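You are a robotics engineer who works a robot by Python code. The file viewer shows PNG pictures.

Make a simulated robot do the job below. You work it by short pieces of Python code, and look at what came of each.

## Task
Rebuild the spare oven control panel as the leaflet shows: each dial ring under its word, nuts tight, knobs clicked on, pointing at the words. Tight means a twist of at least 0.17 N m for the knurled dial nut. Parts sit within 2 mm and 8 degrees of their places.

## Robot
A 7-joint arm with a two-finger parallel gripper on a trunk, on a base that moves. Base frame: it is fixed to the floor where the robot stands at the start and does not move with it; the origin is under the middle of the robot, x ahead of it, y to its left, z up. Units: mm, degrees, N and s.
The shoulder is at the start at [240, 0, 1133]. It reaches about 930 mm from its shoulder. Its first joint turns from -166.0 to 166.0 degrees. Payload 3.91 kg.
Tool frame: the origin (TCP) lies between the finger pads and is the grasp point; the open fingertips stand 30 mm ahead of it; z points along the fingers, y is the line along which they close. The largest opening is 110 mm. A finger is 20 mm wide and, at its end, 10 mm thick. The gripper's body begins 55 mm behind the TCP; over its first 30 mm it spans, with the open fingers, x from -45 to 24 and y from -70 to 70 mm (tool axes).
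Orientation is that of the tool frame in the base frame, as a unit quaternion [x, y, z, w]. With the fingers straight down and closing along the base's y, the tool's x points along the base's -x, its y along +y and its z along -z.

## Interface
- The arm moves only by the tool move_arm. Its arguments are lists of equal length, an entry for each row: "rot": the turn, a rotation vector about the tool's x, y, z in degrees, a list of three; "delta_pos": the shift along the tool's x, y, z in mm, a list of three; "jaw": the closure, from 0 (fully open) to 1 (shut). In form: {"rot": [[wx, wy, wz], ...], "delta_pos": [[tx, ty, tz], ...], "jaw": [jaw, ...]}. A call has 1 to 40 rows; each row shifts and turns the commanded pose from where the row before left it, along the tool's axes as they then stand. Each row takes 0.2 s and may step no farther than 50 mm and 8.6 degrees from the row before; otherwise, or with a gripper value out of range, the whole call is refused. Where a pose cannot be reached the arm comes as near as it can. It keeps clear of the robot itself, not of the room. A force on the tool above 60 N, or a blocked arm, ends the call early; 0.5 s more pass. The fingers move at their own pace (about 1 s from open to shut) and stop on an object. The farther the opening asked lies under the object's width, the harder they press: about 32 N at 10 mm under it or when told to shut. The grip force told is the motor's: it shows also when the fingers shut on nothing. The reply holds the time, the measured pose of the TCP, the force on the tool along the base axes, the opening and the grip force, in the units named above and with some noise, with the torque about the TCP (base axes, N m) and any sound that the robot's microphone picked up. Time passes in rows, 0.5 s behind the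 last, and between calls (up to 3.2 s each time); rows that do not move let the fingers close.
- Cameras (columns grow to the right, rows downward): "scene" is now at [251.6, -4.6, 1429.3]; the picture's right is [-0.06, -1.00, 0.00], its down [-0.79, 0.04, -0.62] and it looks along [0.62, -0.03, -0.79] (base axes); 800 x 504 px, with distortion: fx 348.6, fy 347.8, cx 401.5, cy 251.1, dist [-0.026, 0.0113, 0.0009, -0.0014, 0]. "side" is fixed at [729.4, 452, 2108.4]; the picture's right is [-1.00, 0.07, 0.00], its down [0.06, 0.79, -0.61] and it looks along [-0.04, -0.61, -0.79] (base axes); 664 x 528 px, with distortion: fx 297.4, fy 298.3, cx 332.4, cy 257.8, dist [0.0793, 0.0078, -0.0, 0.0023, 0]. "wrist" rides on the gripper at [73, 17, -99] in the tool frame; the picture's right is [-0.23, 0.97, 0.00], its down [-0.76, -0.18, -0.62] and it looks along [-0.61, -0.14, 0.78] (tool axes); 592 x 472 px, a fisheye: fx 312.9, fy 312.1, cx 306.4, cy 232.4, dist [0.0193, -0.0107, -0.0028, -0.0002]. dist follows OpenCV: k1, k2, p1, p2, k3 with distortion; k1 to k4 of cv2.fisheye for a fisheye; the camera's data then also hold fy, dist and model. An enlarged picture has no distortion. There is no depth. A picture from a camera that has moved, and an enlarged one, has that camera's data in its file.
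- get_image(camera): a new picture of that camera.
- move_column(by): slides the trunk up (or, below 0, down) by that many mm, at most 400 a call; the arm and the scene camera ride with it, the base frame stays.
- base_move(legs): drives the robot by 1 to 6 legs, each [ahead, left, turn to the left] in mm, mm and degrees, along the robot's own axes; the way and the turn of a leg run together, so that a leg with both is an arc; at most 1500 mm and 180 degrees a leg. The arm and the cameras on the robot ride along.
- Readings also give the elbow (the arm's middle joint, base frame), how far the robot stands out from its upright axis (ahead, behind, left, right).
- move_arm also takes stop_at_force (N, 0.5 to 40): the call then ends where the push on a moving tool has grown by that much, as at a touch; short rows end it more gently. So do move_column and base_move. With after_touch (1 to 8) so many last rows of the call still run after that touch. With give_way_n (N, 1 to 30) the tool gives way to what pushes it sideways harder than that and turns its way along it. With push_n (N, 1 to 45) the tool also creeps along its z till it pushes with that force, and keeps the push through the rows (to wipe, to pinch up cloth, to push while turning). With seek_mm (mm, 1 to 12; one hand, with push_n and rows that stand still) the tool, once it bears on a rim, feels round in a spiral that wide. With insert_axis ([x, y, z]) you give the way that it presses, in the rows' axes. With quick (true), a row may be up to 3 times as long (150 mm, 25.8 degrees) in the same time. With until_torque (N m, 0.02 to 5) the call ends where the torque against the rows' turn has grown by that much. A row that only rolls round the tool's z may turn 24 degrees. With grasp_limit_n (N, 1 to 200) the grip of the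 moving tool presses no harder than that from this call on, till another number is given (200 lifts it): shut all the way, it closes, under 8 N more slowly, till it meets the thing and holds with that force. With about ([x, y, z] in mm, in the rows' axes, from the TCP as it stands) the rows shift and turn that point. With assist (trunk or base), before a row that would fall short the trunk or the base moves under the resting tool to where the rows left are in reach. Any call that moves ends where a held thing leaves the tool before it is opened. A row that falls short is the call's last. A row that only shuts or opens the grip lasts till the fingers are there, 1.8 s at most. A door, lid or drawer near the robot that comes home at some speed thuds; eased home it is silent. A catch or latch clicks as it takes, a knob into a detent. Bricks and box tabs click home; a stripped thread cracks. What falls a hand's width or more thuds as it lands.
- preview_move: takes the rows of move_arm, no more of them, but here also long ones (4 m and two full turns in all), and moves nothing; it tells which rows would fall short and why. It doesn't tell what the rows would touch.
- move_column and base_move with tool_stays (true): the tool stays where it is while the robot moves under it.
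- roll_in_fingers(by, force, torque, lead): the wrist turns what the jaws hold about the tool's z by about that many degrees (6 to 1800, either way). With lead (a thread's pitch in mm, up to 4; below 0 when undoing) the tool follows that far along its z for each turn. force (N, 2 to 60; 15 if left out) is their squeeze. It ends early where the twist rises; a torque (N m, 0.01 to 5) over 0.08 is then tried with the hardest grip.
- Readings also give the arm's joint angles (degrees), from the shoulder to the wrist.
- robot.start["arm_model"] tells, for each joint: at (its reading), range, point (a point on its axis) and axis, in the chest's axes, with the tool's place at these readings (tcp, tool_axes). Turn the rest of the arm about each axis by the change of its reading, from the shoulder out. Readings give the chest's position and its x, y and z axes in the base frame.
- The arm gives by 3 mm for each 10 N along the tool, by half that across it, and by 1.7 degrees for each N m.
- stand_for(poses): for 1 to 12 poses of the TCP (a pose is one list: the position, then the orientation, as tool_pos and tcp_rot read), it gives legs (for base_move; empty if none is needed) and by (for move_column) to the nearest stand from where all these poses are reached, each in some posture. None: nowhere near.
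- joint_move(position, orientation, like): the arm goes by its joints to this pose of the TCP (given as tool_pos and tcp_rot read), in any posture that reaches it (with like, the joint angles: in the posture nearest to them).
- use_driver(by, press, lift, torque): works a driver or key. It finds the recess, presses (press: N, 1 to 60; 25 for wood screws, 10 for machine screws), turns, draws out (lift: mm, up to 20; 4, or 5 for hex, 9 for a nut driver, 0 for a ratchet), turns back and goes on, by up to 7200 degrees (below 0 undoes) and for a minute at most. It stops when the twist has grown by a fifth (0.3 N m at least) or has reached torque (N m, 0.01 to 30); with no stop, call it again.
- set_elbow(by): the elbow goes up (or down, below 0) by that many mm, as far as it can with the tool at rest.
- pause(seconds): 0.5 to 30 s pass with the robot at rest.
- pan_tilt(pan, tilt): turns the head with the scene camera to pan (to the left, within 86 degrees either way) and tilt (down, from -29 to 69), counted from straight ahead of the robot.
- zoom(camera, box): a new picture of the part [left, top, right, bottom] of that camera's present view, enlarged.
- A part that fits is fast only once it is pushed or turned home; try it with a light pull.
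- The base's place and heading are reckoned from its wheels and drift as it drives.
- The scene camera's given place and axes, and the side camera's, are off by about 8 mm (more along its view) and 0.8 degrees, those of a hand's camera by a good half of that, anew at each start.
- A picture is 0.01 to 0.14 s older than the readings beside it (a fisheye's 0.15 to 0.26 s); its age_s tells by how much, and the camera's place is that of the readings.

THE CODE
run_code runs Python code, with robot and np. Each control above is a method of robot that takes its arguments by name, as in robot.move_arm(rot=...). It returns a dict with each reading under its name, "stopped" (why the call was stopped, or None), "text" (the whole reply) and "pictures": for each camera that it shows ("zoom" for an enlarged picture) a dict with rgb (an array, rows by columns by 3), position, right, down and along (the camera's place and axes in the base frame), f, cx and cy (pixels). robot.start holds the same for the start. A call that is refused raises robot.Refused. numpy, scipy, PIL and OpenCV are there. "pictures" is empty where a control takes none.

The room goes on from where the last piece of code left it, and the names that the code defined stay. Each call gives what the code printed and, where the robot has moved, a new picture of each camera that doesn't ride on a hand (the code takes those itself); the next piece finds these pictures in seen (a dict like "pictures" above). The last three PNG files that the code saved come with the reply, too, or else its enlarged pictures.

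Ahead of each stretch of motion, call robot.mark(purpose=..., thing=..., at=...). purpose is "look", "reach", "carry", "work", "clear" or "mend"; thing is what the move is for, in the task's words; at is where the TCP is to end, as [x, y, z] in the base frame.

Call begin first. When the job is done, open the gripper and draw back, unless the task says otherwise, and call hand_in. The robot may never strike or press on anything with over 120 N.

Request:
begin()

```text
The code runs in /workdir/runs/start0.
clock: 0.0
tool_pos: [459.0, 212.4, 1158.1]
tcp_rot: [0.001, 1.0, 0.0, 0.0]
force: [-0.5, 0.1, -0.6]
ft_torque: [0.04, -0.03, -0.01]
grip_width: 109.8
grip_force: 0.1
joint angles: [-112.0, 104.8, 55.7, 127.3, 56.2, 106.2, 155.1]
elbow: [138.3, 330.7, 1242.2]
trunk travel left (down, up): [-648.0, 34.0]
robot x, y, heading: [0.2, -2.4, 0.2]
stands out: [508.0, 340.0, 404.0, 340.0]
chest position: [139.8, 0.7, 1133.1]
chest axes: [[1.0, 0.0, 0.0], [0.0, 1.0, 0.0], [0.0, 0.0, 1.0]]
head pan, tilt: [-3.2, 51.9]
at 0 s; pictures: scene, side
```

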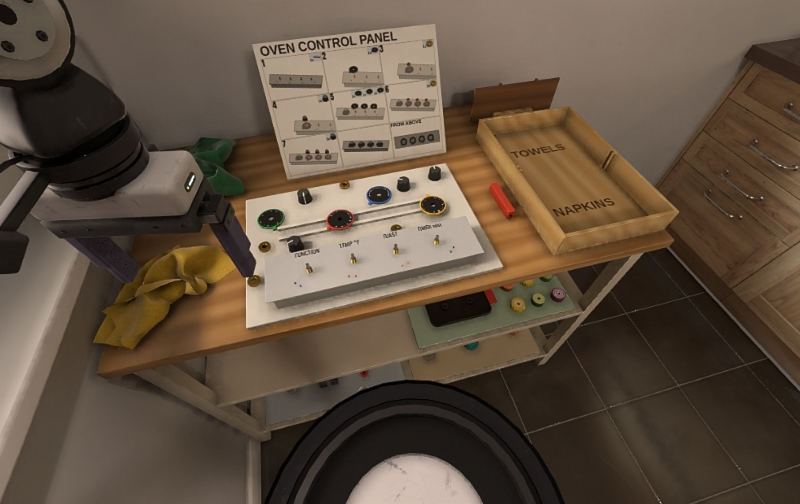

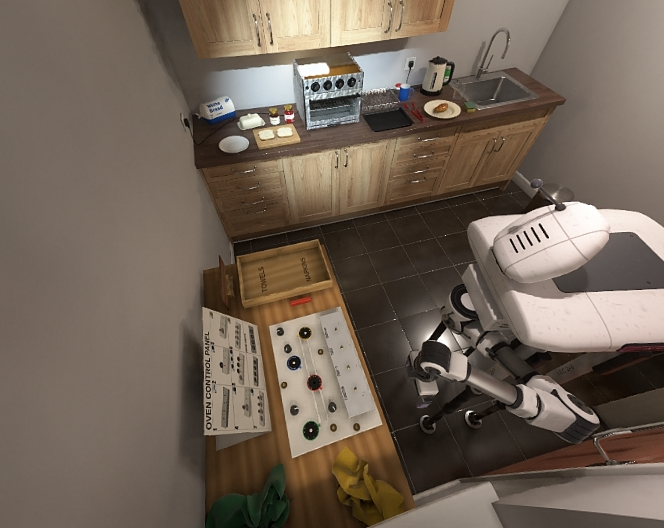

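```python
from PIL import Image
import cv2
def sv(p,name): Image.fromarray(p['rgb']).save(name)
z1=robot.zoom(camera='scene',box=[245,15,455,185])
print(z1['text']); print({k:(v if k!='rgb' else v.shape) for k,v in z1['pictures']['zoom'].items()})
z2=robot.zoom(camera='scene',box=[235,155,510,335])
z3=robot.zoom(camera='side',box=[255,295,395,465])
print(robot.start.keys()); print(robot.start['arm_model'])
```

```text
2.92 times; it has an f, cx and cy of its own
{'position': array([ 251.6,   -4.6, 1429.3]), 'right': array([-0.0563, -0.9984,  0.    ]), 'down': array([-0.7859,  0.0443, -0.6168]), 'along': array([ 0.6158, -0.0347, -0.7871]), 'f': 1016.3, 'cx': 551.2, 'cy': 698.9, 'age_s': 0.04, 'rgb': (506, 800, 3)}
dict_keys(['stopped', 'text', 'clock', 'tool_pos', 'tcp_rot', 'force', 'ft_torque', 'grip_width', 'grip_force', 'joint angles', 'elbow', 'trunk travel left (down, up)', 'robot x, y, heading', 'stands out', 'chest position', 'chest axes', 'head pan, tilt', 'pictures', 'arm_model'])
{'at': [-111.98, 104.81, 55.66, 127.3, 56.23, 106.19, 155.11], 'range': [[-164.0, 164.0], [-66.0, 124.0], [-147.0, 147.0], [2.0, 147.0], [-164.0, 164.0], [-115.0, 115.0], [-172.0, 172.0]], 'point': [[100.0, 0.0, 100.0], [100.0, 0.0, 0.0], [60.9, 96.8, 27.6], [-1.3, 328.9, 111.3], [106.4, 311.3, 162.2], [319.7, 212.5, 230.5], [319.7, 212.5, 160.5]], 'axis': [[0.0, 0.0, -1.0], [0.9273, 0.3742, 0.0], [-0.3618, 0.8965, 0.2556], [0.4441, 0.4068, -0.7983], [0.8713, -0.4038, 0.2789], [0.4205, 0.9073, -0.0001], [0.0, -0.0001, -1.0]], 'slides': [False, False, False, False, False, False, False], 'tcp': [319.7, 212.4, 25.5], 'tool_axes': [[-1.0, -0.0004, 0.0], [-0.0004, 1.0, -0.0001], [0.0, -0.0001, -1.0]]}
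at 0 s; pictures: 002_zoom.png, 003_zoom.png, 004_zoom.png
```

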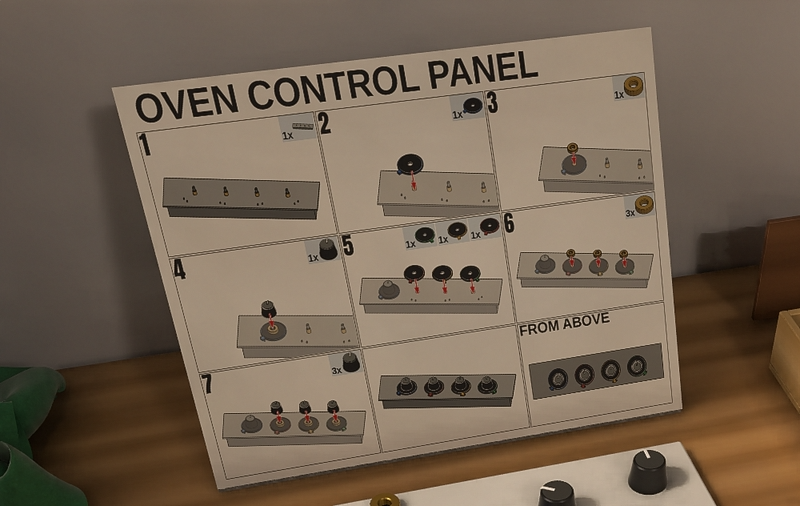

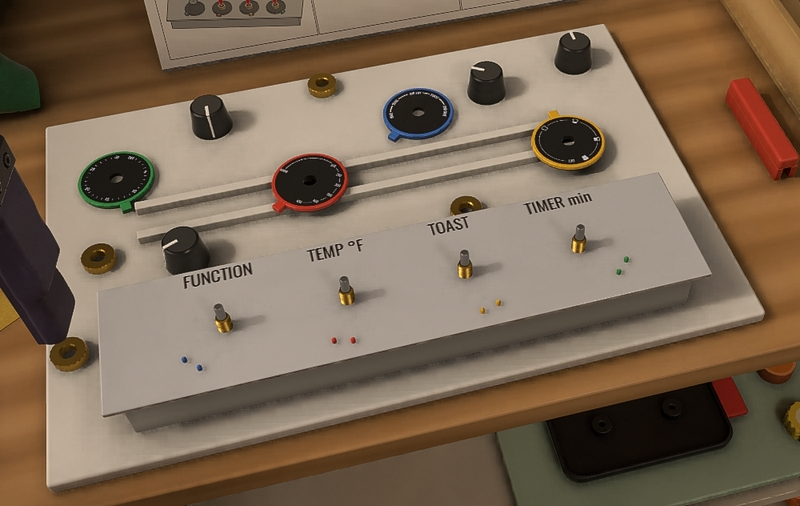

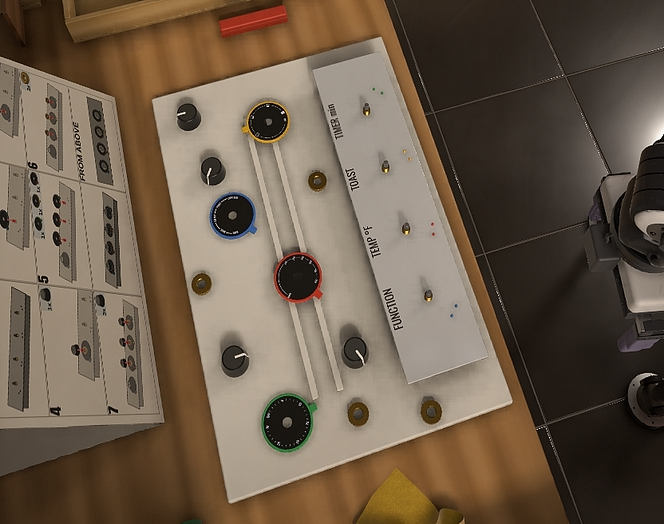

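```python
def Z(cam,box,name=None):
    p=robot.zoom(camera=cam,box=box)['pictures']['zoom']
    if name: sv(p,name)
    return p
a=Z('scene',[255,40,355,110]);b=Z('scene',[345,35,445,105]);c=Z('scene',[265,90,365,160]);d=Z('scene',[350,75,450,145]);e=Z('scene',[275,120,375,190]);f=Z('scene',[350,105,450,175])
Image.fromarray(np.vstack([np.hstack([a['rgb'],b['rgb']])])).save('a.png')
Image.fromarray(np.vstack([np.hstack([c['rgb'],d['rgb']])])).save('b.png')
Image.fromarray(np.vstack([np.hstack([e['rgb'],f['rgb']])])).save('c.png')
print(a['f'])
```

```text
2450.7
at 0 s; pictures: a.png, b.png, c.png
```

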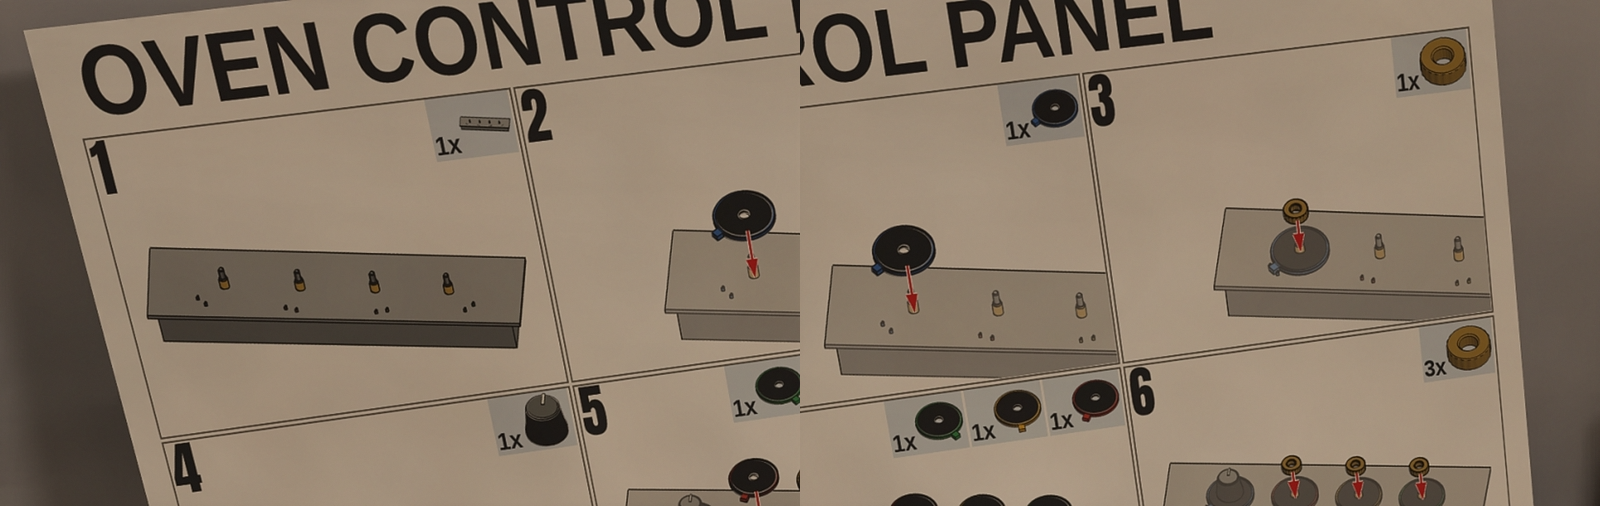

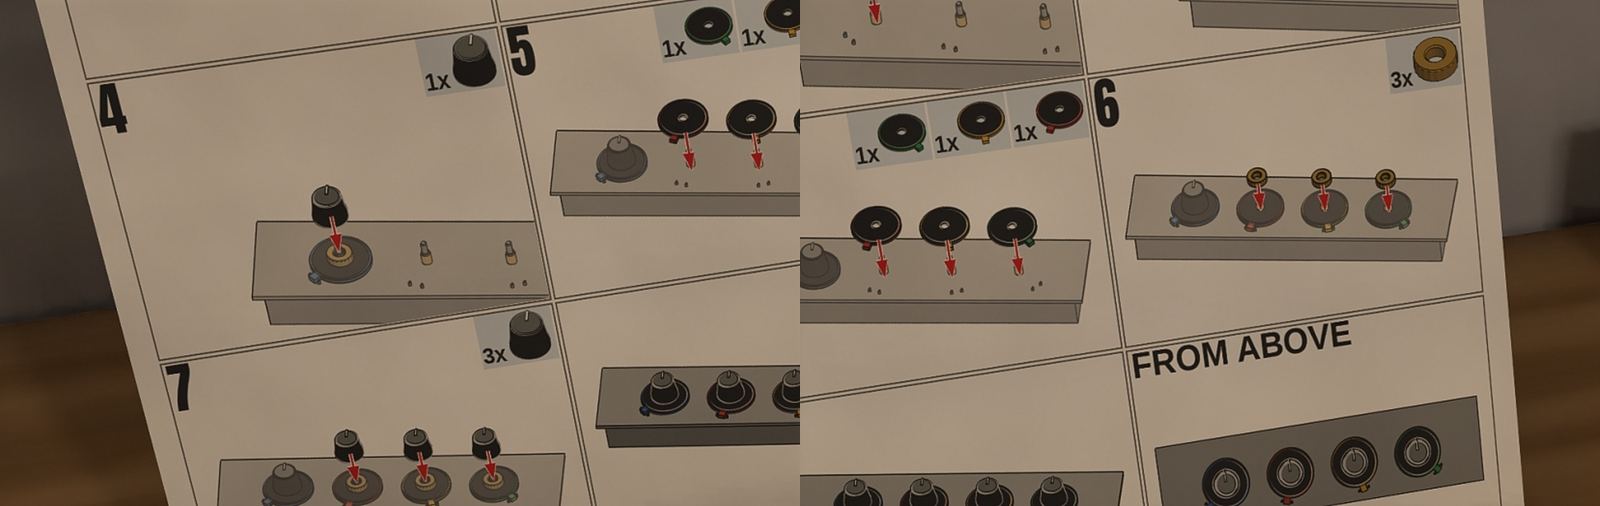

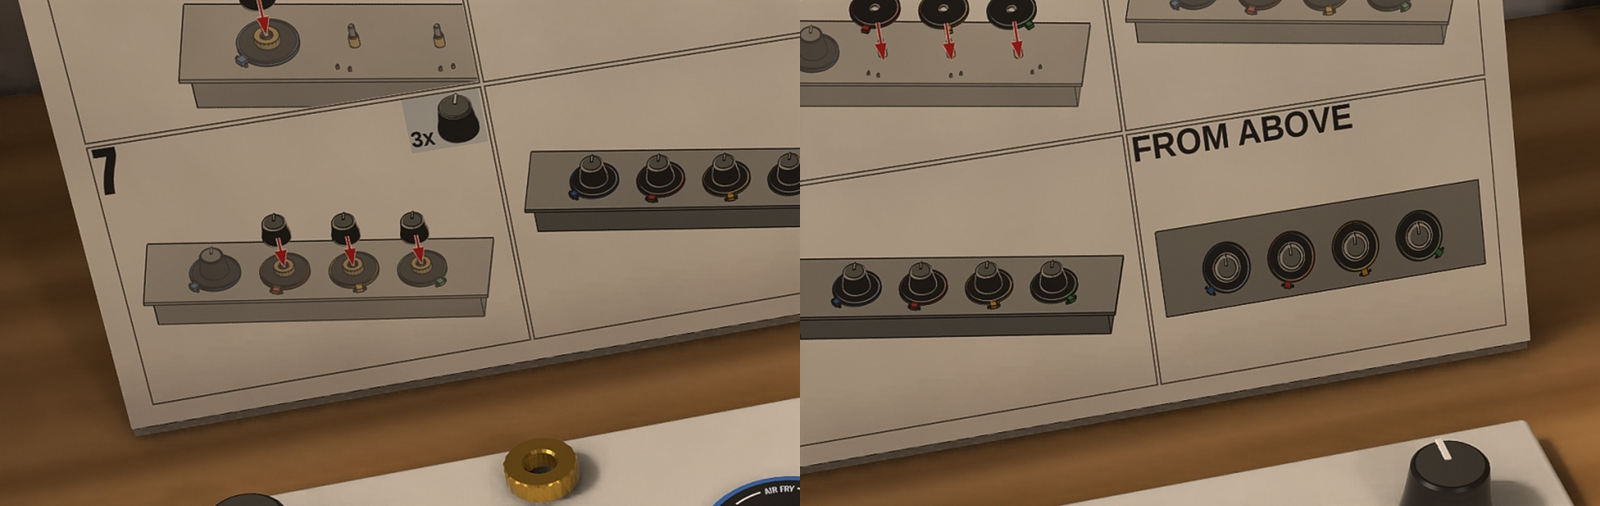

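```python
SZ={}
for nm,(u,v) in dict(L=(280,235),M=(350,205),R=(415,195),PL=(325,268),PR=(415,245)).items():
    SZ[nm]=Z('scene',[u-50,v-32,u+50,v+32],'s_'+nm+'.png')
    print(nm,SZ[nm]['f'],SZ[nm]['cx'],SZ[nm]['cy'])
Image.fromarray(np.hstack([SZ['L']['rgb'],SZ['M']['rgb']])).save('a.png')
Image.fromarray(np.hstack([SZ['R']['rgb']])).save('b.png')
Image.fromarray(np.hstack([SZ['PL']['rgb'],SZ['PR']['rgb']])).save('c.png')
```

```text
L 2733.4 1355.3 380.5
M 2736.8 805.1 616.5
R 2736.8 293.1 695.4
PL 2740.3 1002.2 119.4
PR 2743.8 293.1 300.9
at 0 s; pictures: a.png, b.png, c.png
```

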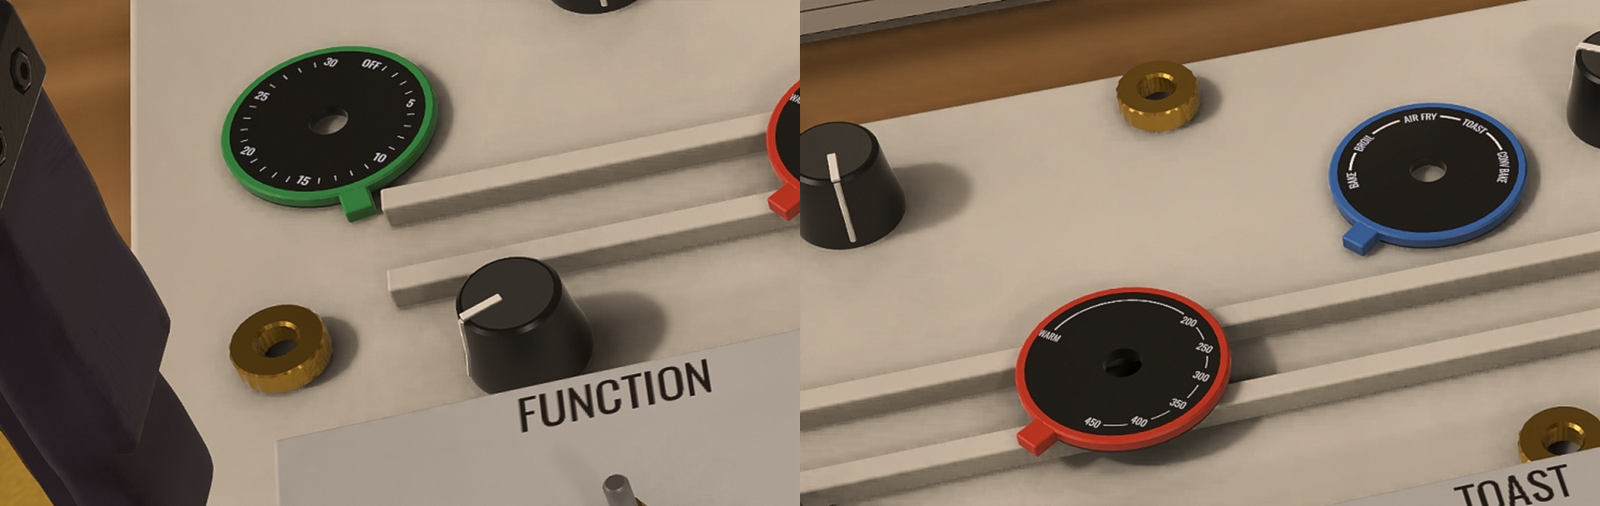

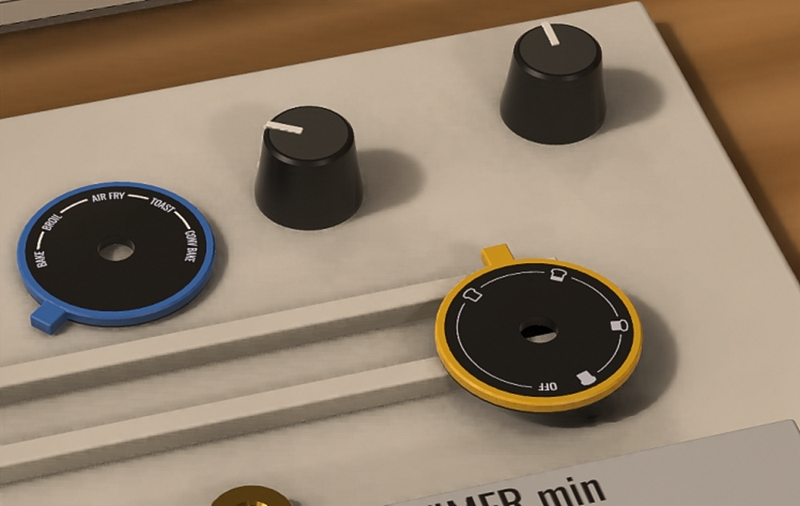

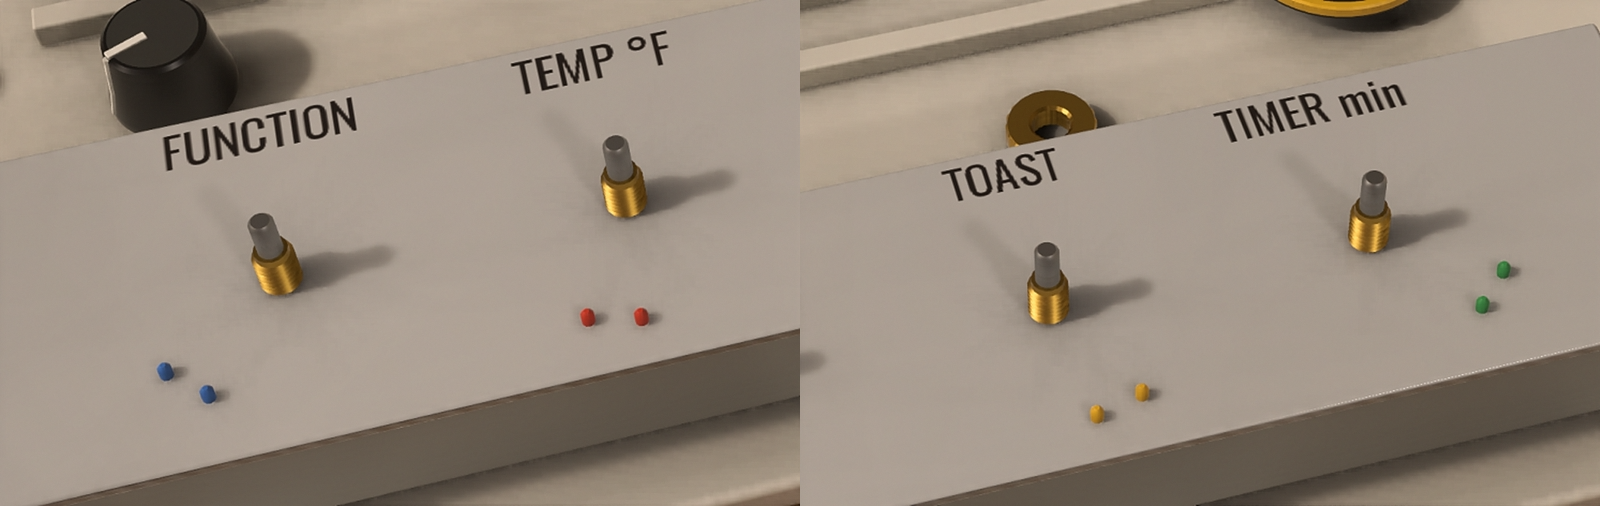

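```python
DZ={}
for nm,(u,v) in dict(A=(310,345),B=(310,410),C=(345,375)).items():
    DZ[nm]=Z('side',[u-55,v-44,u+55,v+44],'d_'+nm+'.png')
    print(nm,DZ[nm]['f'],DZ[nm]['cx'],DZ[nm]['cy'],DZ[nm]['rgb'].shape)
w=robot.get_image(camera='wrist'); W0=w['pictures']['wrist']; print({k:(v if k!='rgb' else v.shape) for k,v in W0.items()})
def up(a,s=2): return cv2.resize(a,None,fx=s,fy=s,interpolation=cv2.INTER_CUBIC)
Image.fromarray(up(DZ['A']['rgb'])).save('a.png')
Image.fromarray(up(DZ['B']['rgb'])).save('b.png')
Image.fromarray(up(W0['rgb'])).save('c.png')
```

```text
A 1802.4 466.9 -258.4 (524, 664, 3)
B 1819.1 467.4 -642.2 (524, 664, 3)
C 1810.0 256.8 -436.3 (524, 664, 3)
{'position': array([ 387.4,  228.9, 1258.3]), 'right': array([ 2.271e-01,  9.738e-01, -4.000e-04]), 'down': array([ 0.762 , -0.1774,  0.6228]), 'along': array([ 0.6065, -0.1417, -0.7824]), 'f': 312.9, 'cx': 306.4, 'cy': 232.4, 'fy': 312.1, 'dist': array([ 0.0193, -0.0107, -0.0028, -0.0002]), 'model': 'fisheye', 'age_s': 0.23, 'rgb': (472, 592, 3)}
at 0 s; pictures: a.png, b.png, c.png
```

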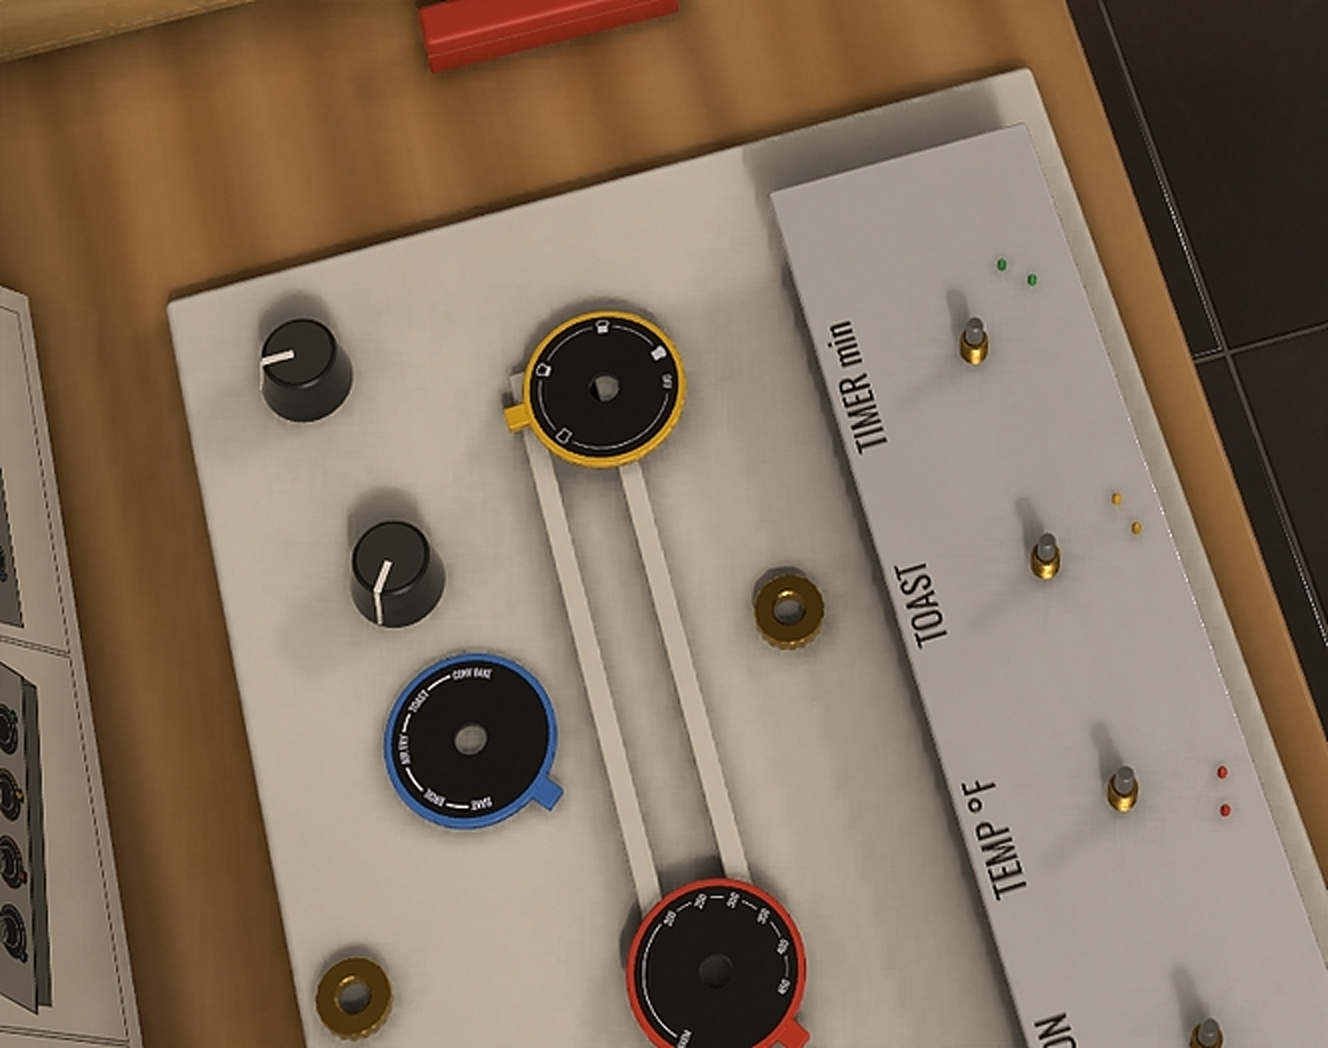

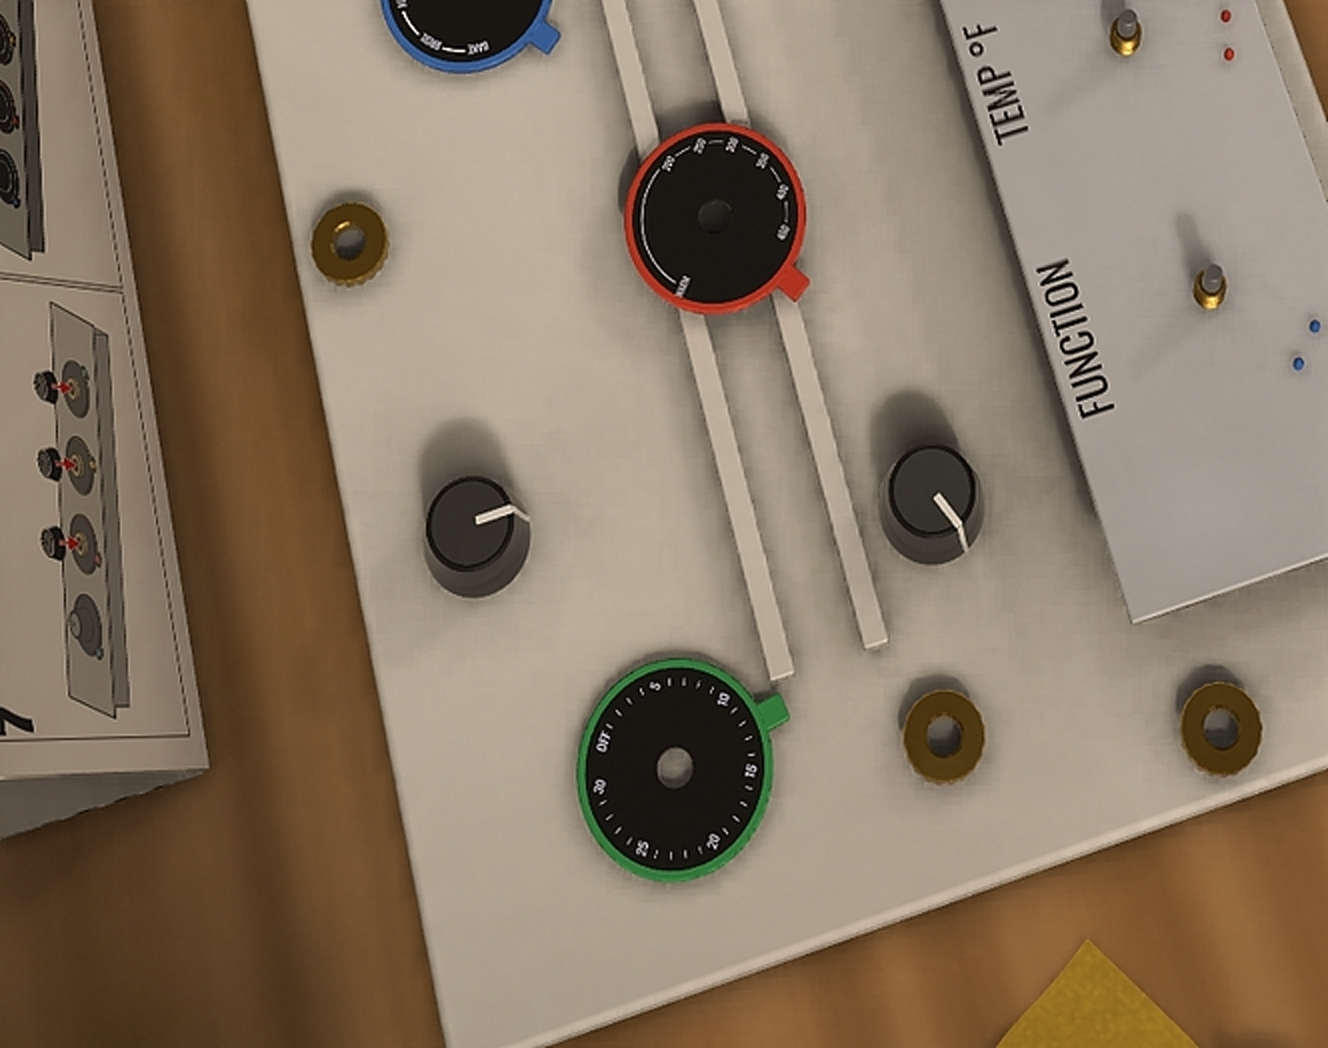

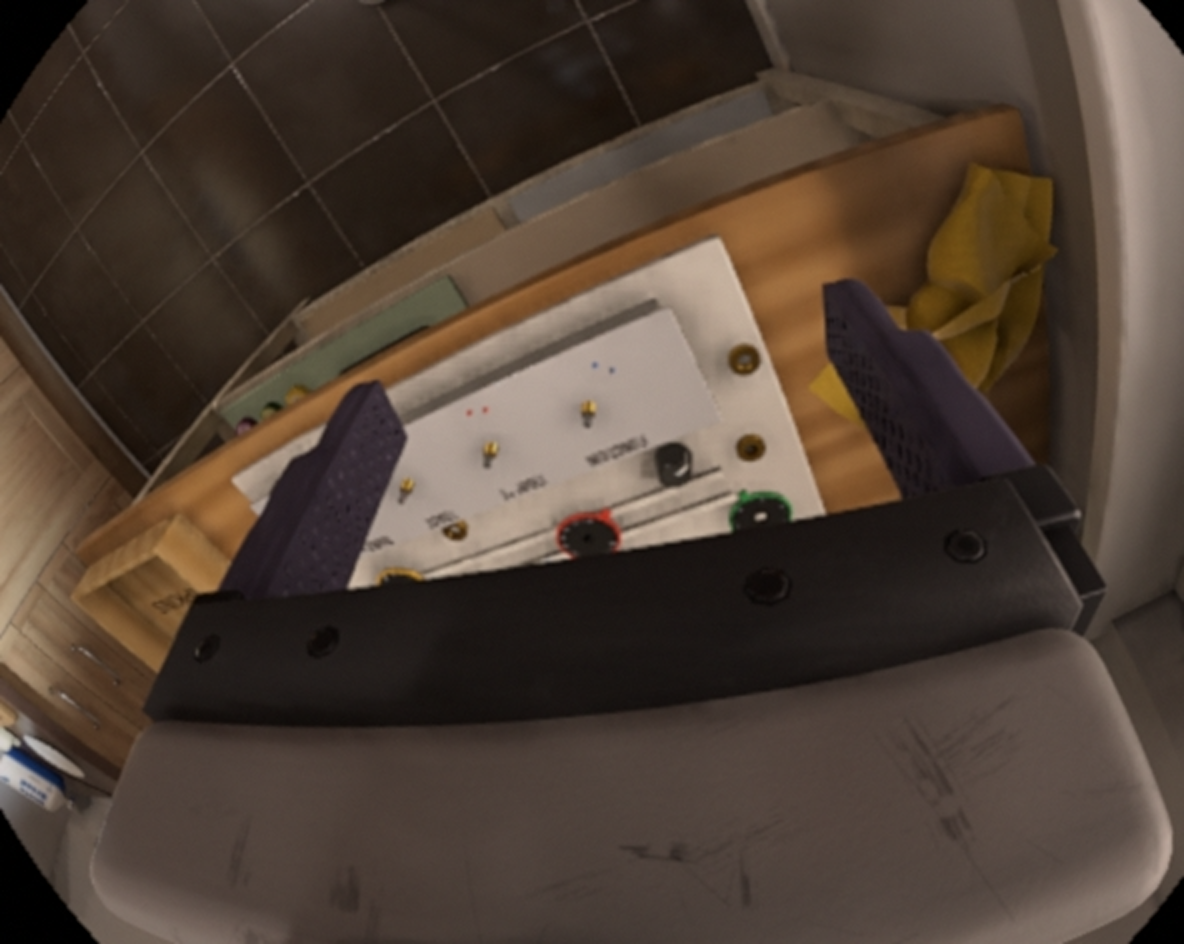

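```python
WZ={}
for nm,(u,v) in dict(A=(255,225),B=(345,215)).items():
    WZ[nm]=Z('wrist',[u-70,v-56,u+70,v+56],'w_'+nm+'.png')
    print({k:(v if k!='rgb' else v.shape) for k,v in WZ[nm].items()})
Image.fromarray(up(WZ['A']['rgb'])).save('a.png')
Image.fromarray(up(WZ['B']['rgb'])).save('b.png')
Image.fromarray(up(DZ['C']['rgb'])).save('c.png')
print({k:(v if k!='rgb' else v.shape) for k,v in DZ['C'].items()})
```

```text
{'position': array([ 387.4,  228.9, 1258.3]), 'right': array([ 2.271e-01,  9.738e-01, -4.000e-04]), 'down': array([ 0.762 , -0.1774,  0.6228]), 'along': array([ 0.6065, -0.1417, -0.7824]), 'f': 1250.0, 'cx': 516.4, 'cy': 327.9, 'age_s': 0.23, 'rgb': (592, 592, 3)}
{'position': array([ 387.4,  228.9, 1258.3]), 'right': array([ 2.271e-01,  9.738e-01, -4.000e-04]), 'down': array([ 0.762 , -0.1774,  0.6228]), 'along': array([ 0.6065, -0.1417, -0.7824]), 'f': 1259.5, 'cx': 128.7, 'cy': 371.5, 'age_s': 0.23, 'rgb': (592, 592, 3)}
{'position': array([ 729.4,  452. , 2108.4]), 'right': array([-0.9973,  0.0737,  0.    ]), 'down': array([ 0.0584,  0.7906, -0.6096]), 'along': array([-0.0449, -0.6079, -0.7927]), 'f': 1810.0, 'cx': 256.8, 'cy': -436.3, 'age_s': 0.04, 'rgb': (524, 664, 3)}
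at 0 s; pictures: a.png, b.png, c.png
```

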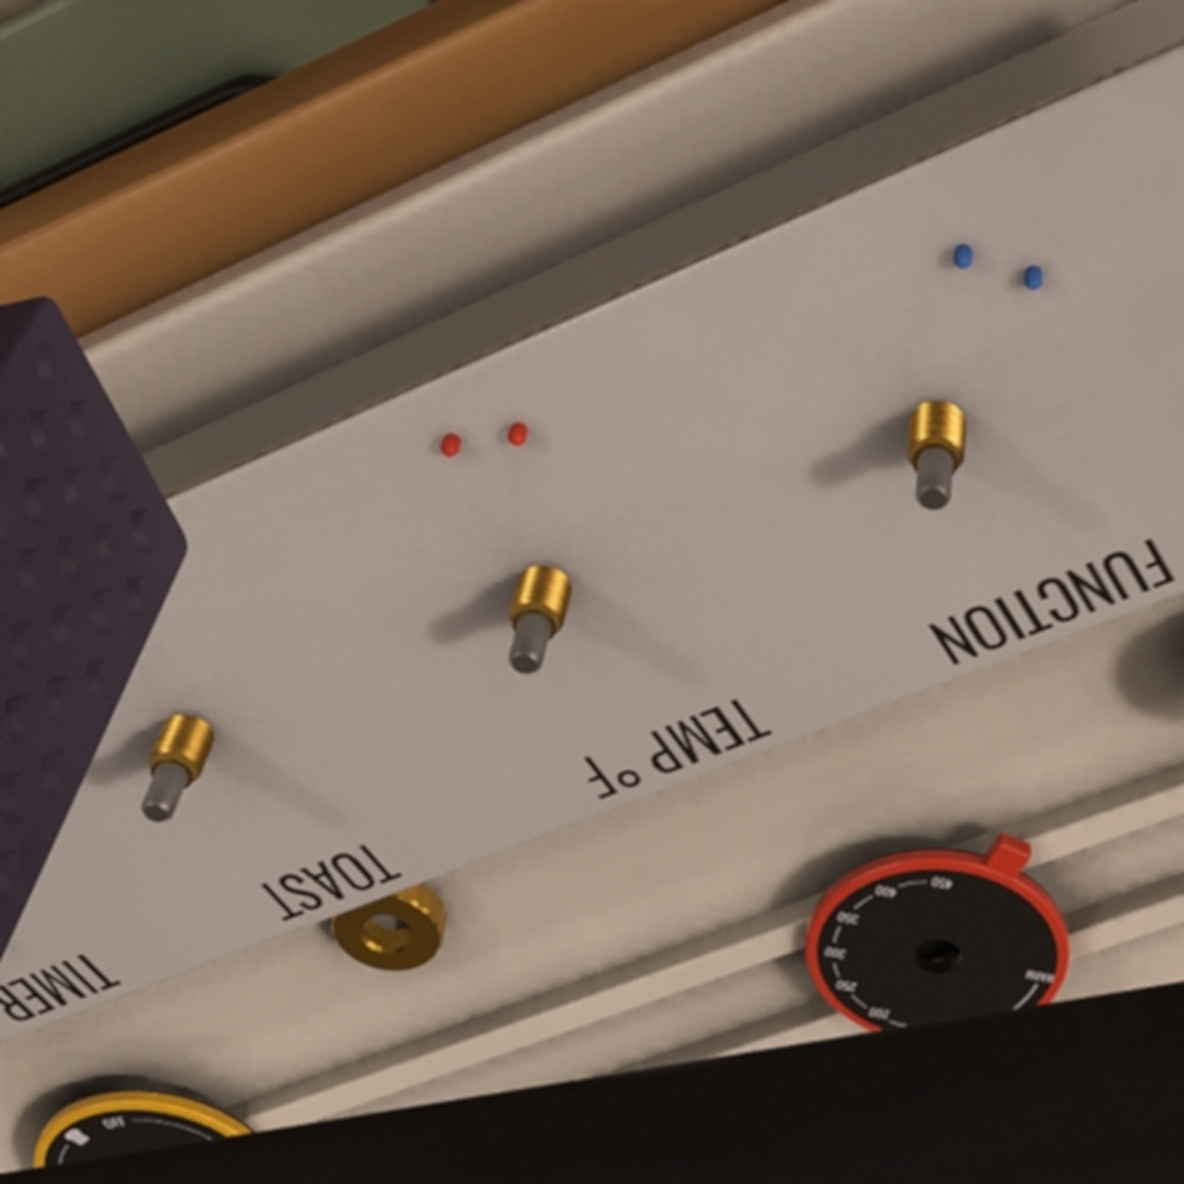

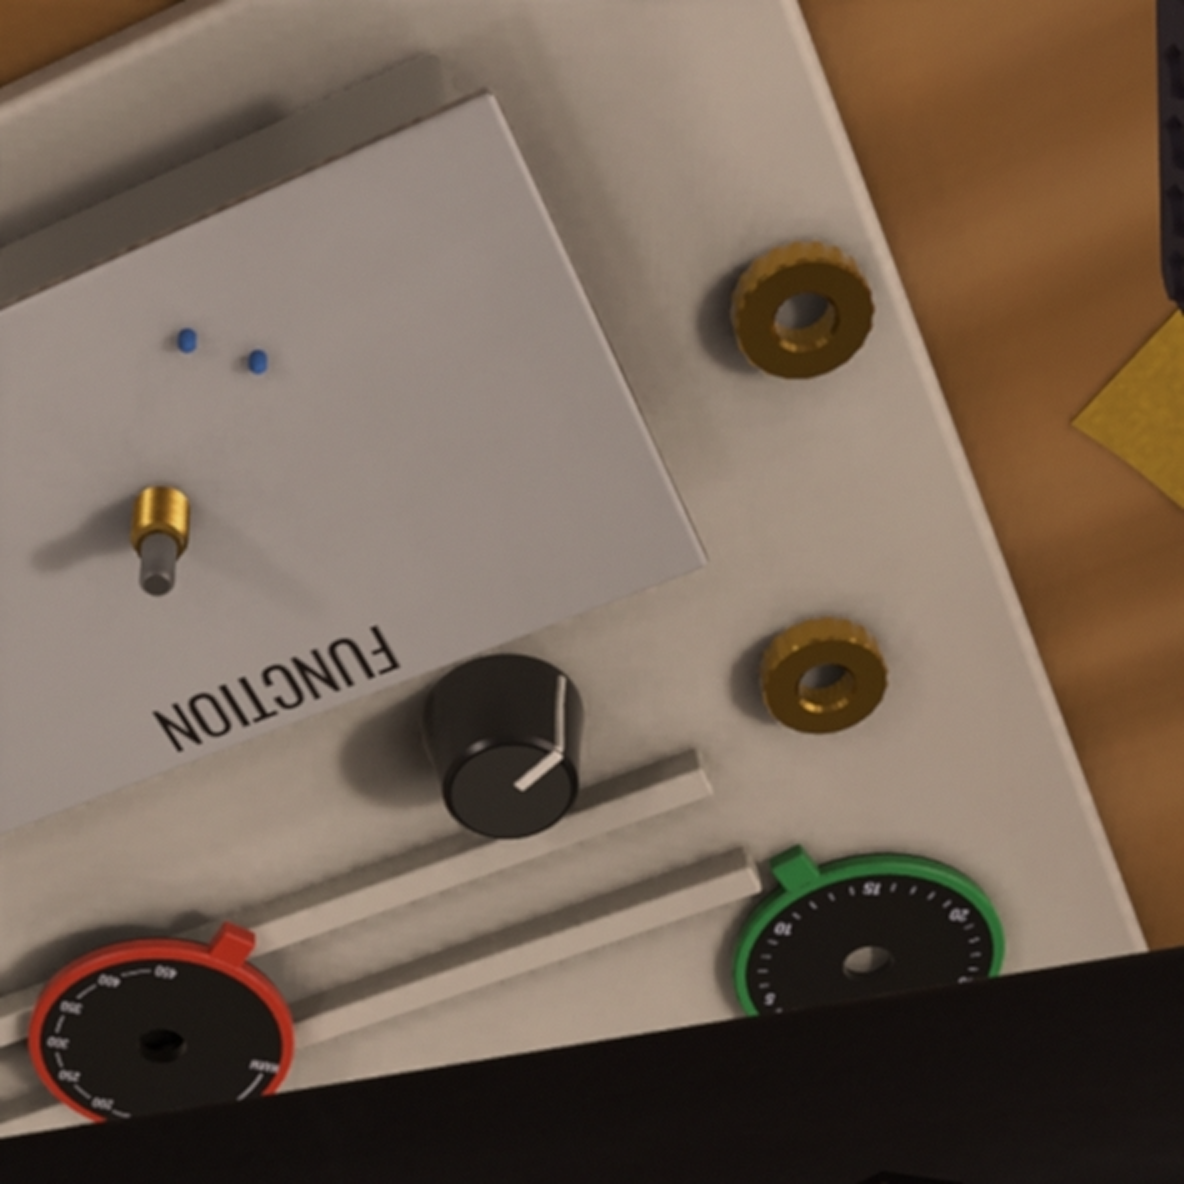

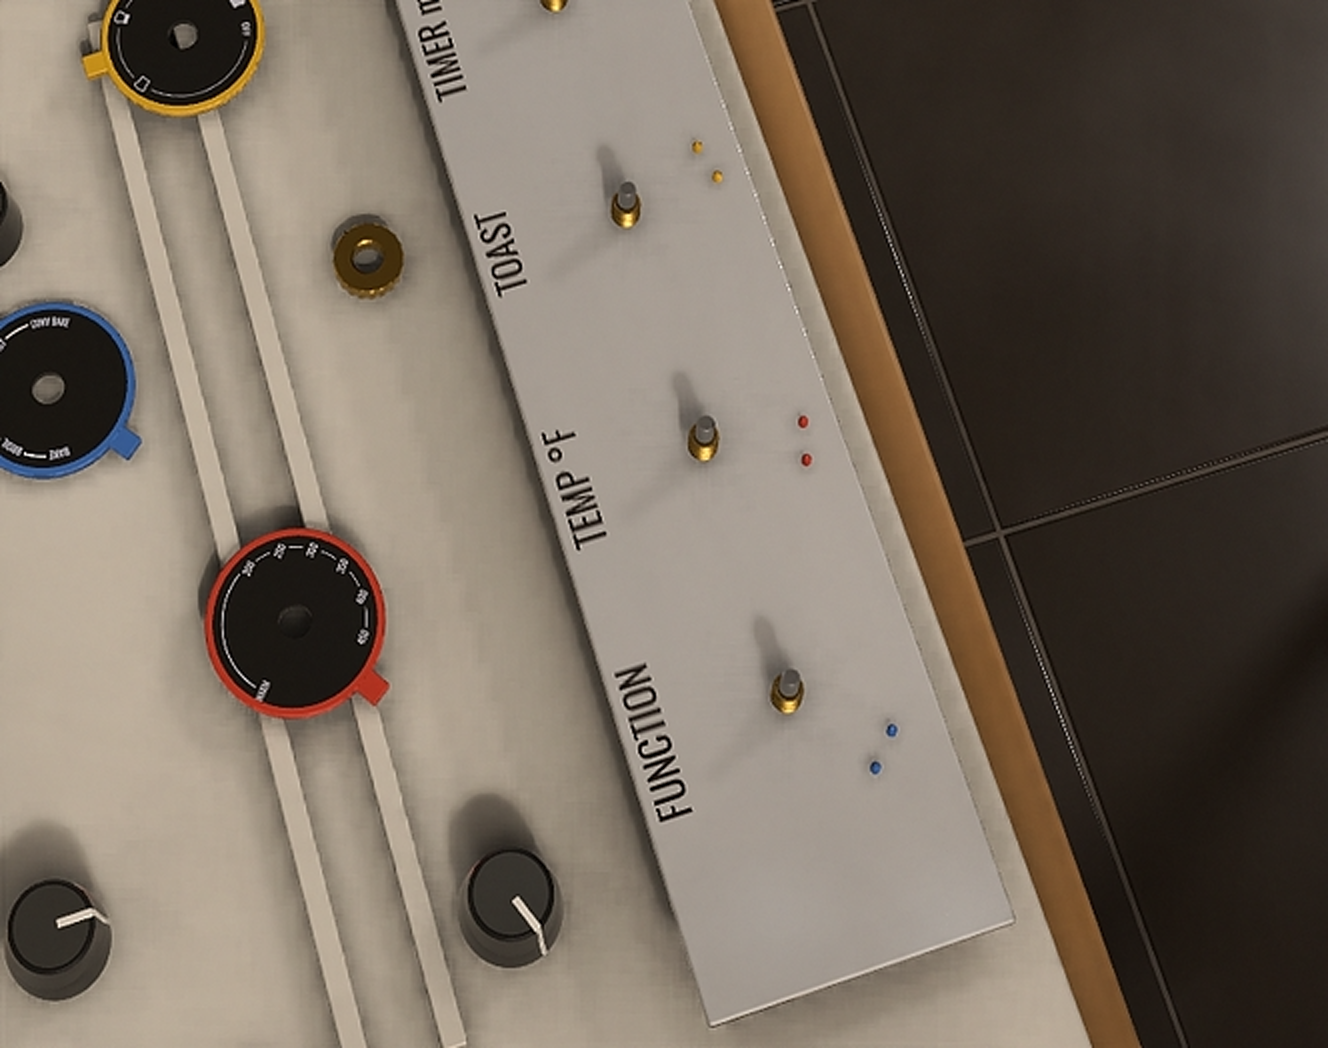

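```python
from scipy.spatial.transform import Rotation as Rot
from scipy.optimize import least_squares
np.set_printoptions(precision=2,suppress=True,linewidth=160)
CAL={'scene':np.zeros(6),'side':np.zeros(6),'wrist':np.zeros(6)}
def camRT(p,cam,cal=None):
    c=(CAL if cal is None else cal)[cam]
    if '_R' not in p:
        R=np.array([p['right'],p['down'],p['along']]).T
        U,_,Vt=np.linalg.svd(R); p['_R']=U@Vt
    R=p['_R']
    return R@Rot.from_rotvec(np.radians(c[3:6])).as_matrix(), np.array(p['position'])+R@c[:3]
def proj(p,cam,X,cal=None):
    R,t=camRT(p,cam,cal); q=(np.asarray(X,float)-t)@R
    return np.stack([p['f']*q[...,0]/q[...,2]+p['cx'],p['f']*q[...,1]/q[...,2]+p['cy']],-1)
def ray(p,cam,uv):
    R,t=camRT(p,cam); uv=np.asarray(uv,float)
    d=np.stack([(uv[...,0]-p['cx'])/p['f'],(uv[...,1]-p['cy'])/p['f'],np.ones(uv.shape[:-1])],-1)@R.T
    return t,d
def onz(p,cam,uv,z):
    t,d=ray(p,cam,uv); return t+d*((z-t[2])/d[...,2])[...,None]
OBS=[]
def ob(cam,p,s,**k):
    for n,uv in k.items(): OBS.append((cam,p,n,(np.array(uv,float)+.5)/s-.5))
ob('scene',SZ['PL'],1,s1=(260,221),s2=(615,143),b1=(165,371),b2=(207,394),r1=(587,317),r2=(641,317))
ob('scene',SZ['PR'],1,s3=(247,249),s4=(574,177),y1=(297,414),y2=(342,392),g1=(682,305),g2=(703,270),cFR=(795,25),n4=(251,118))
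ob('scene',SZ['L'],1,G=(328,120),n2=(279,339),k1=(508,293),cFL=(277,440))
ob('scene',SZ['M'],1,R=(322,361),B=(628,170),n3=(357,84))
ob('scene',SZ['R'],1,Y=(538,330),k3=(309,133),k4=(558,49),B=(116,249))
ob('side',DZ['A'],2,Y=(604,387),B=(470,738),R=(715,970),n3=(353,993),n4=(789,606),k3=(391,558),k4=(299,354),s4=(975,325),s3=(1047,542),s2=(1125,774),g2=(1001,265),g1=(1032,280),y2=(1116,498),y1=(1136,528),r2=(1222,772),r1=(1225,810),cFR=(771,193))
ob('side',DZ['B'],2,G=(675,767),R=(714,216),n3=(349,240),n2=(944,734),n1=(1221,726),k2=(470,523),k1=(932,490),s1=(1213,273),b2=(1315,326),b1=(1298,364),cFL=(1133,622))
ob('side',DZ['C'],2,s1=(790,677),s2=(706,423),s3=(628,190),b2=(892,730),b1=(875,768),cFL=(711,1025),cNL=(1014,918))
ob('wrist',WZ['A'],2,s1=(933,496),s2=(525,661),s3=(157,811),b1=(1033,277),b2=(962,256),r1=(517,433),r2=(450,444),R=(938,956),n4=(387,933))
ob('wrist',WZ['B'],2,s1=(157,583),b1=(257,361),b2=(187,340),cFL=(708,564),cNL=(490,92),n1=(803,321),n2=(824,686),k1=(510,791),G=(868,963),R=(163,1045))
SIG={'scene':1.5,'side':1.0,'wrist':1.2}
SAME=[['s1','s2','s3','s4'],['b1','b2','r1','r2','y1','y2','g1','g2'],['cFL','cFR','cNL'],['n1','n2','n3','n4'],['k1','k2','k3','k4'],['G','B'],['R','Y']]
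PT={}
def BA(verbose=True):
    names=sorted({o[2] for o in OBS}); ix={n:i for i,n in enumerate(names)}
    X0=[]
    for n in names:
        if n in PT: X0.append(PT[n]); continue
        o=[o for o in OBS if o[2]==n][0]; X0.append(onz(o[1],o[0],o[3],860))
    cams=['scene','side','wrist']
    x0=np.r_[np.concatenate([CAL[c] for c in cams]),np.ravel(X0)]
    pri=np.r_[[6,6,10,.6,.6,.6]*2,[3.5,3.5,5,.4,.4,.4]]
    def F(x):
        cal={c:x[6*i:6*i+6] for i,c in enumerate(cams)}; X=x[18:].reshape(-1,3)
        r=[(proj(p,c,X[ix[n]],cal)-uv)/SIG[c] for c,p,n,uv in OBS]
        r.append(x[:18]/pri)
        for g in SAME:
            z=X[[ix[n] for n in g if n in ix],2]; r.append((z-z.mean())/0.1)
        return np.concatenate(r)
    s=least_squares(F,x0,loss='soft_l1',f_scale=2)
    C=np.linalg.inv(s.jac.T@s.jac); sd=np.sqrt(np.diag(C))
    for i,c in enumerate(cams): CAL[c]=s.x[6*i:6*i+6]; print(c,CAL[c],sd[6*i:6*i+6])
    for n in names:
        PT[n]=s.x[18+3*ix[n]:21+3*ix[n]]
        if verbose: print(n,PT[n],sd[18+3*ix[n]:21+3*ix[n]])
    r=s.fun[:2*len(OBS)].reshape(-1,2); print('rms',np.sqrt((r**2).mean()))
    for o,e in zip(OBS,r):
        if np.linalg.norm(e)>2: print('big',o[0],o[2],e)
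BA()
```

```text
scene [-1.99  5.73  3.53 -0.52 -0.67 -0.28] [3.79 3.54 4.43 0.19 0.27 0.24]
side [-1.79 -1.31  0.88 -0.12  0.07 -0.11] [5.35 5.04 8.6  0.25 0.3  0.3 ]
wrist [-0.15  1.23 -1.27 -0.21 -0.41 -0.13] [2.95 3.16 4.4  0.22 0.26 0.25]
B [858.12  26.66 854.23] [6.64 4.85 7.19]
G [794.41 268.5  854.24] [5.94 4.1  7.19]
R [776.52 111.83 862.66] [5.83 4.2  7.04]
Y [809.21 -94.88 862.65] [6.37 5.5  7.04]
b1 [594.71 177.01 891.8 ] [4.51 3.51 6.63]
b2 [588.04 166.47 891.81] [4.47 3.52 6.63]
cFL [654.14 245.04 889.54] [4.84 3.64 6.68]
cFR [ 744.96 -154.9   889.53] [5.92 5.78 6.68]
cNL [557.52 222.88 889.53] [4.3  3.44 6.68]
g1 [ 651.69 -112.24  891.8 ] [5.19 5.2  6.63]
g2 [ 662.29 -118.84  891.8 ] [5.27 5.28 6.63]
k1 [711.47 201.06 873.59] [5.25 3.81 6.92]
k2 [854.69 200.11 873.59] [6.4  4.22 6.92]
k3 [884.58 -32.45 873.59] [6.9  5.26 6.92]
k4 [ 919.38 -111.26  873.59] [7.35 5.94 6.92]
n1 [628.02 269.86 857.84] [4.74 3.68 7.09]
n2 [712.07 265.68 857.83] [5.3  3.86 7.09]
n3 [896.32 109.21 857.85] [6.89 4.61 7.09]
n4 [746.81 -10.06 857.86] [5.73 4.74 7.09]
r1 [604.76  81.08 891.8 ] [4.62 3.82 6.63]
r2 [604.22  68.61 891.8 ] [4.63 3.87 6.63]
s1 [620.11 153.72 913.52] [4.6  3.58 6.41]
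s2 [638.4   73.59 913.52] [4.77 3.89 6.41]
s3 [656.85  -6.52 913.52] [4.98 4.37 6.41]
s4 [675.24 -86.71 913.53] [5.25 5.   6.41]
y1 [623.9  -17.03 891.8 ] [4.86 4.41 6.63]
y2 [629.76 -28.08 891.8 ] [4.91 4.5  6.63]
rms 0.3158155500815102
at 0 s; pictures: none, as the robot has not moved
```

```python
print(w.keys(), w['text'])
for i in range(3):
    r=robot.get_image(camera='wrist'); print(r['pictures']['wrist']['position'],r['pictures']['wrist']['along']*100)
from scipy.ndimage import map_coordinates, gaussian_filter
def ortho(p,cam,c,half=45,res=0.15):
    # top view at height c[2]; up=+x, left=+y
    n=int(2*half/res); g=(np.arange(n)-(n-1)/2)*res
    X=np.stack([c[0]-g[:,None]+0*g[None,:],c[1]-g[None,:]+0*g[:,None],np.full((n,n),c[2])],-1)
    uv=proj(p,cam,X).astype(np.float32)
    return cv2.remap(p['rgb'],uv[...,0],uv[...,1],cv2.INTER_CUBIC)
fz=Z('scene',[170,180,270,290]); fz2=Z('scene',[50,200,150,300])
th=Z('wrist',[283,194,307,218])
Image.fromarray(np.hstack([fz2['rgb'],fz['rgb']])).point(lambda v:min(255,int(255*(v/255)**.55))).save('a.png')
f1=Z('wrist',[105,180,225,300]); f2=Z('wrist',[400,130,520,250])
Image.fromarray(np.hstack([f1['rgb'],f2['rgb']])).point(lambda v:min(255,int(255*(v/255)**.6))).save('b.png')
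sv(th,'c.png'); print(th['f'])
```

```text
dict_keys(['stopped', 'text', 'taken', 'pictures']) taken
[ 387.4  228.9 1258.3] [ 60.65 -14.17 -78.24]
[ 387.4  228.9 1258.3] [ 60.65 -14.17 -78.24]
[ 387.4  228.9 1258.3] [ 60.65 -14.17 -78.24]
2208.4
at 0 s; pictures: a.png, b.png, c.png
```

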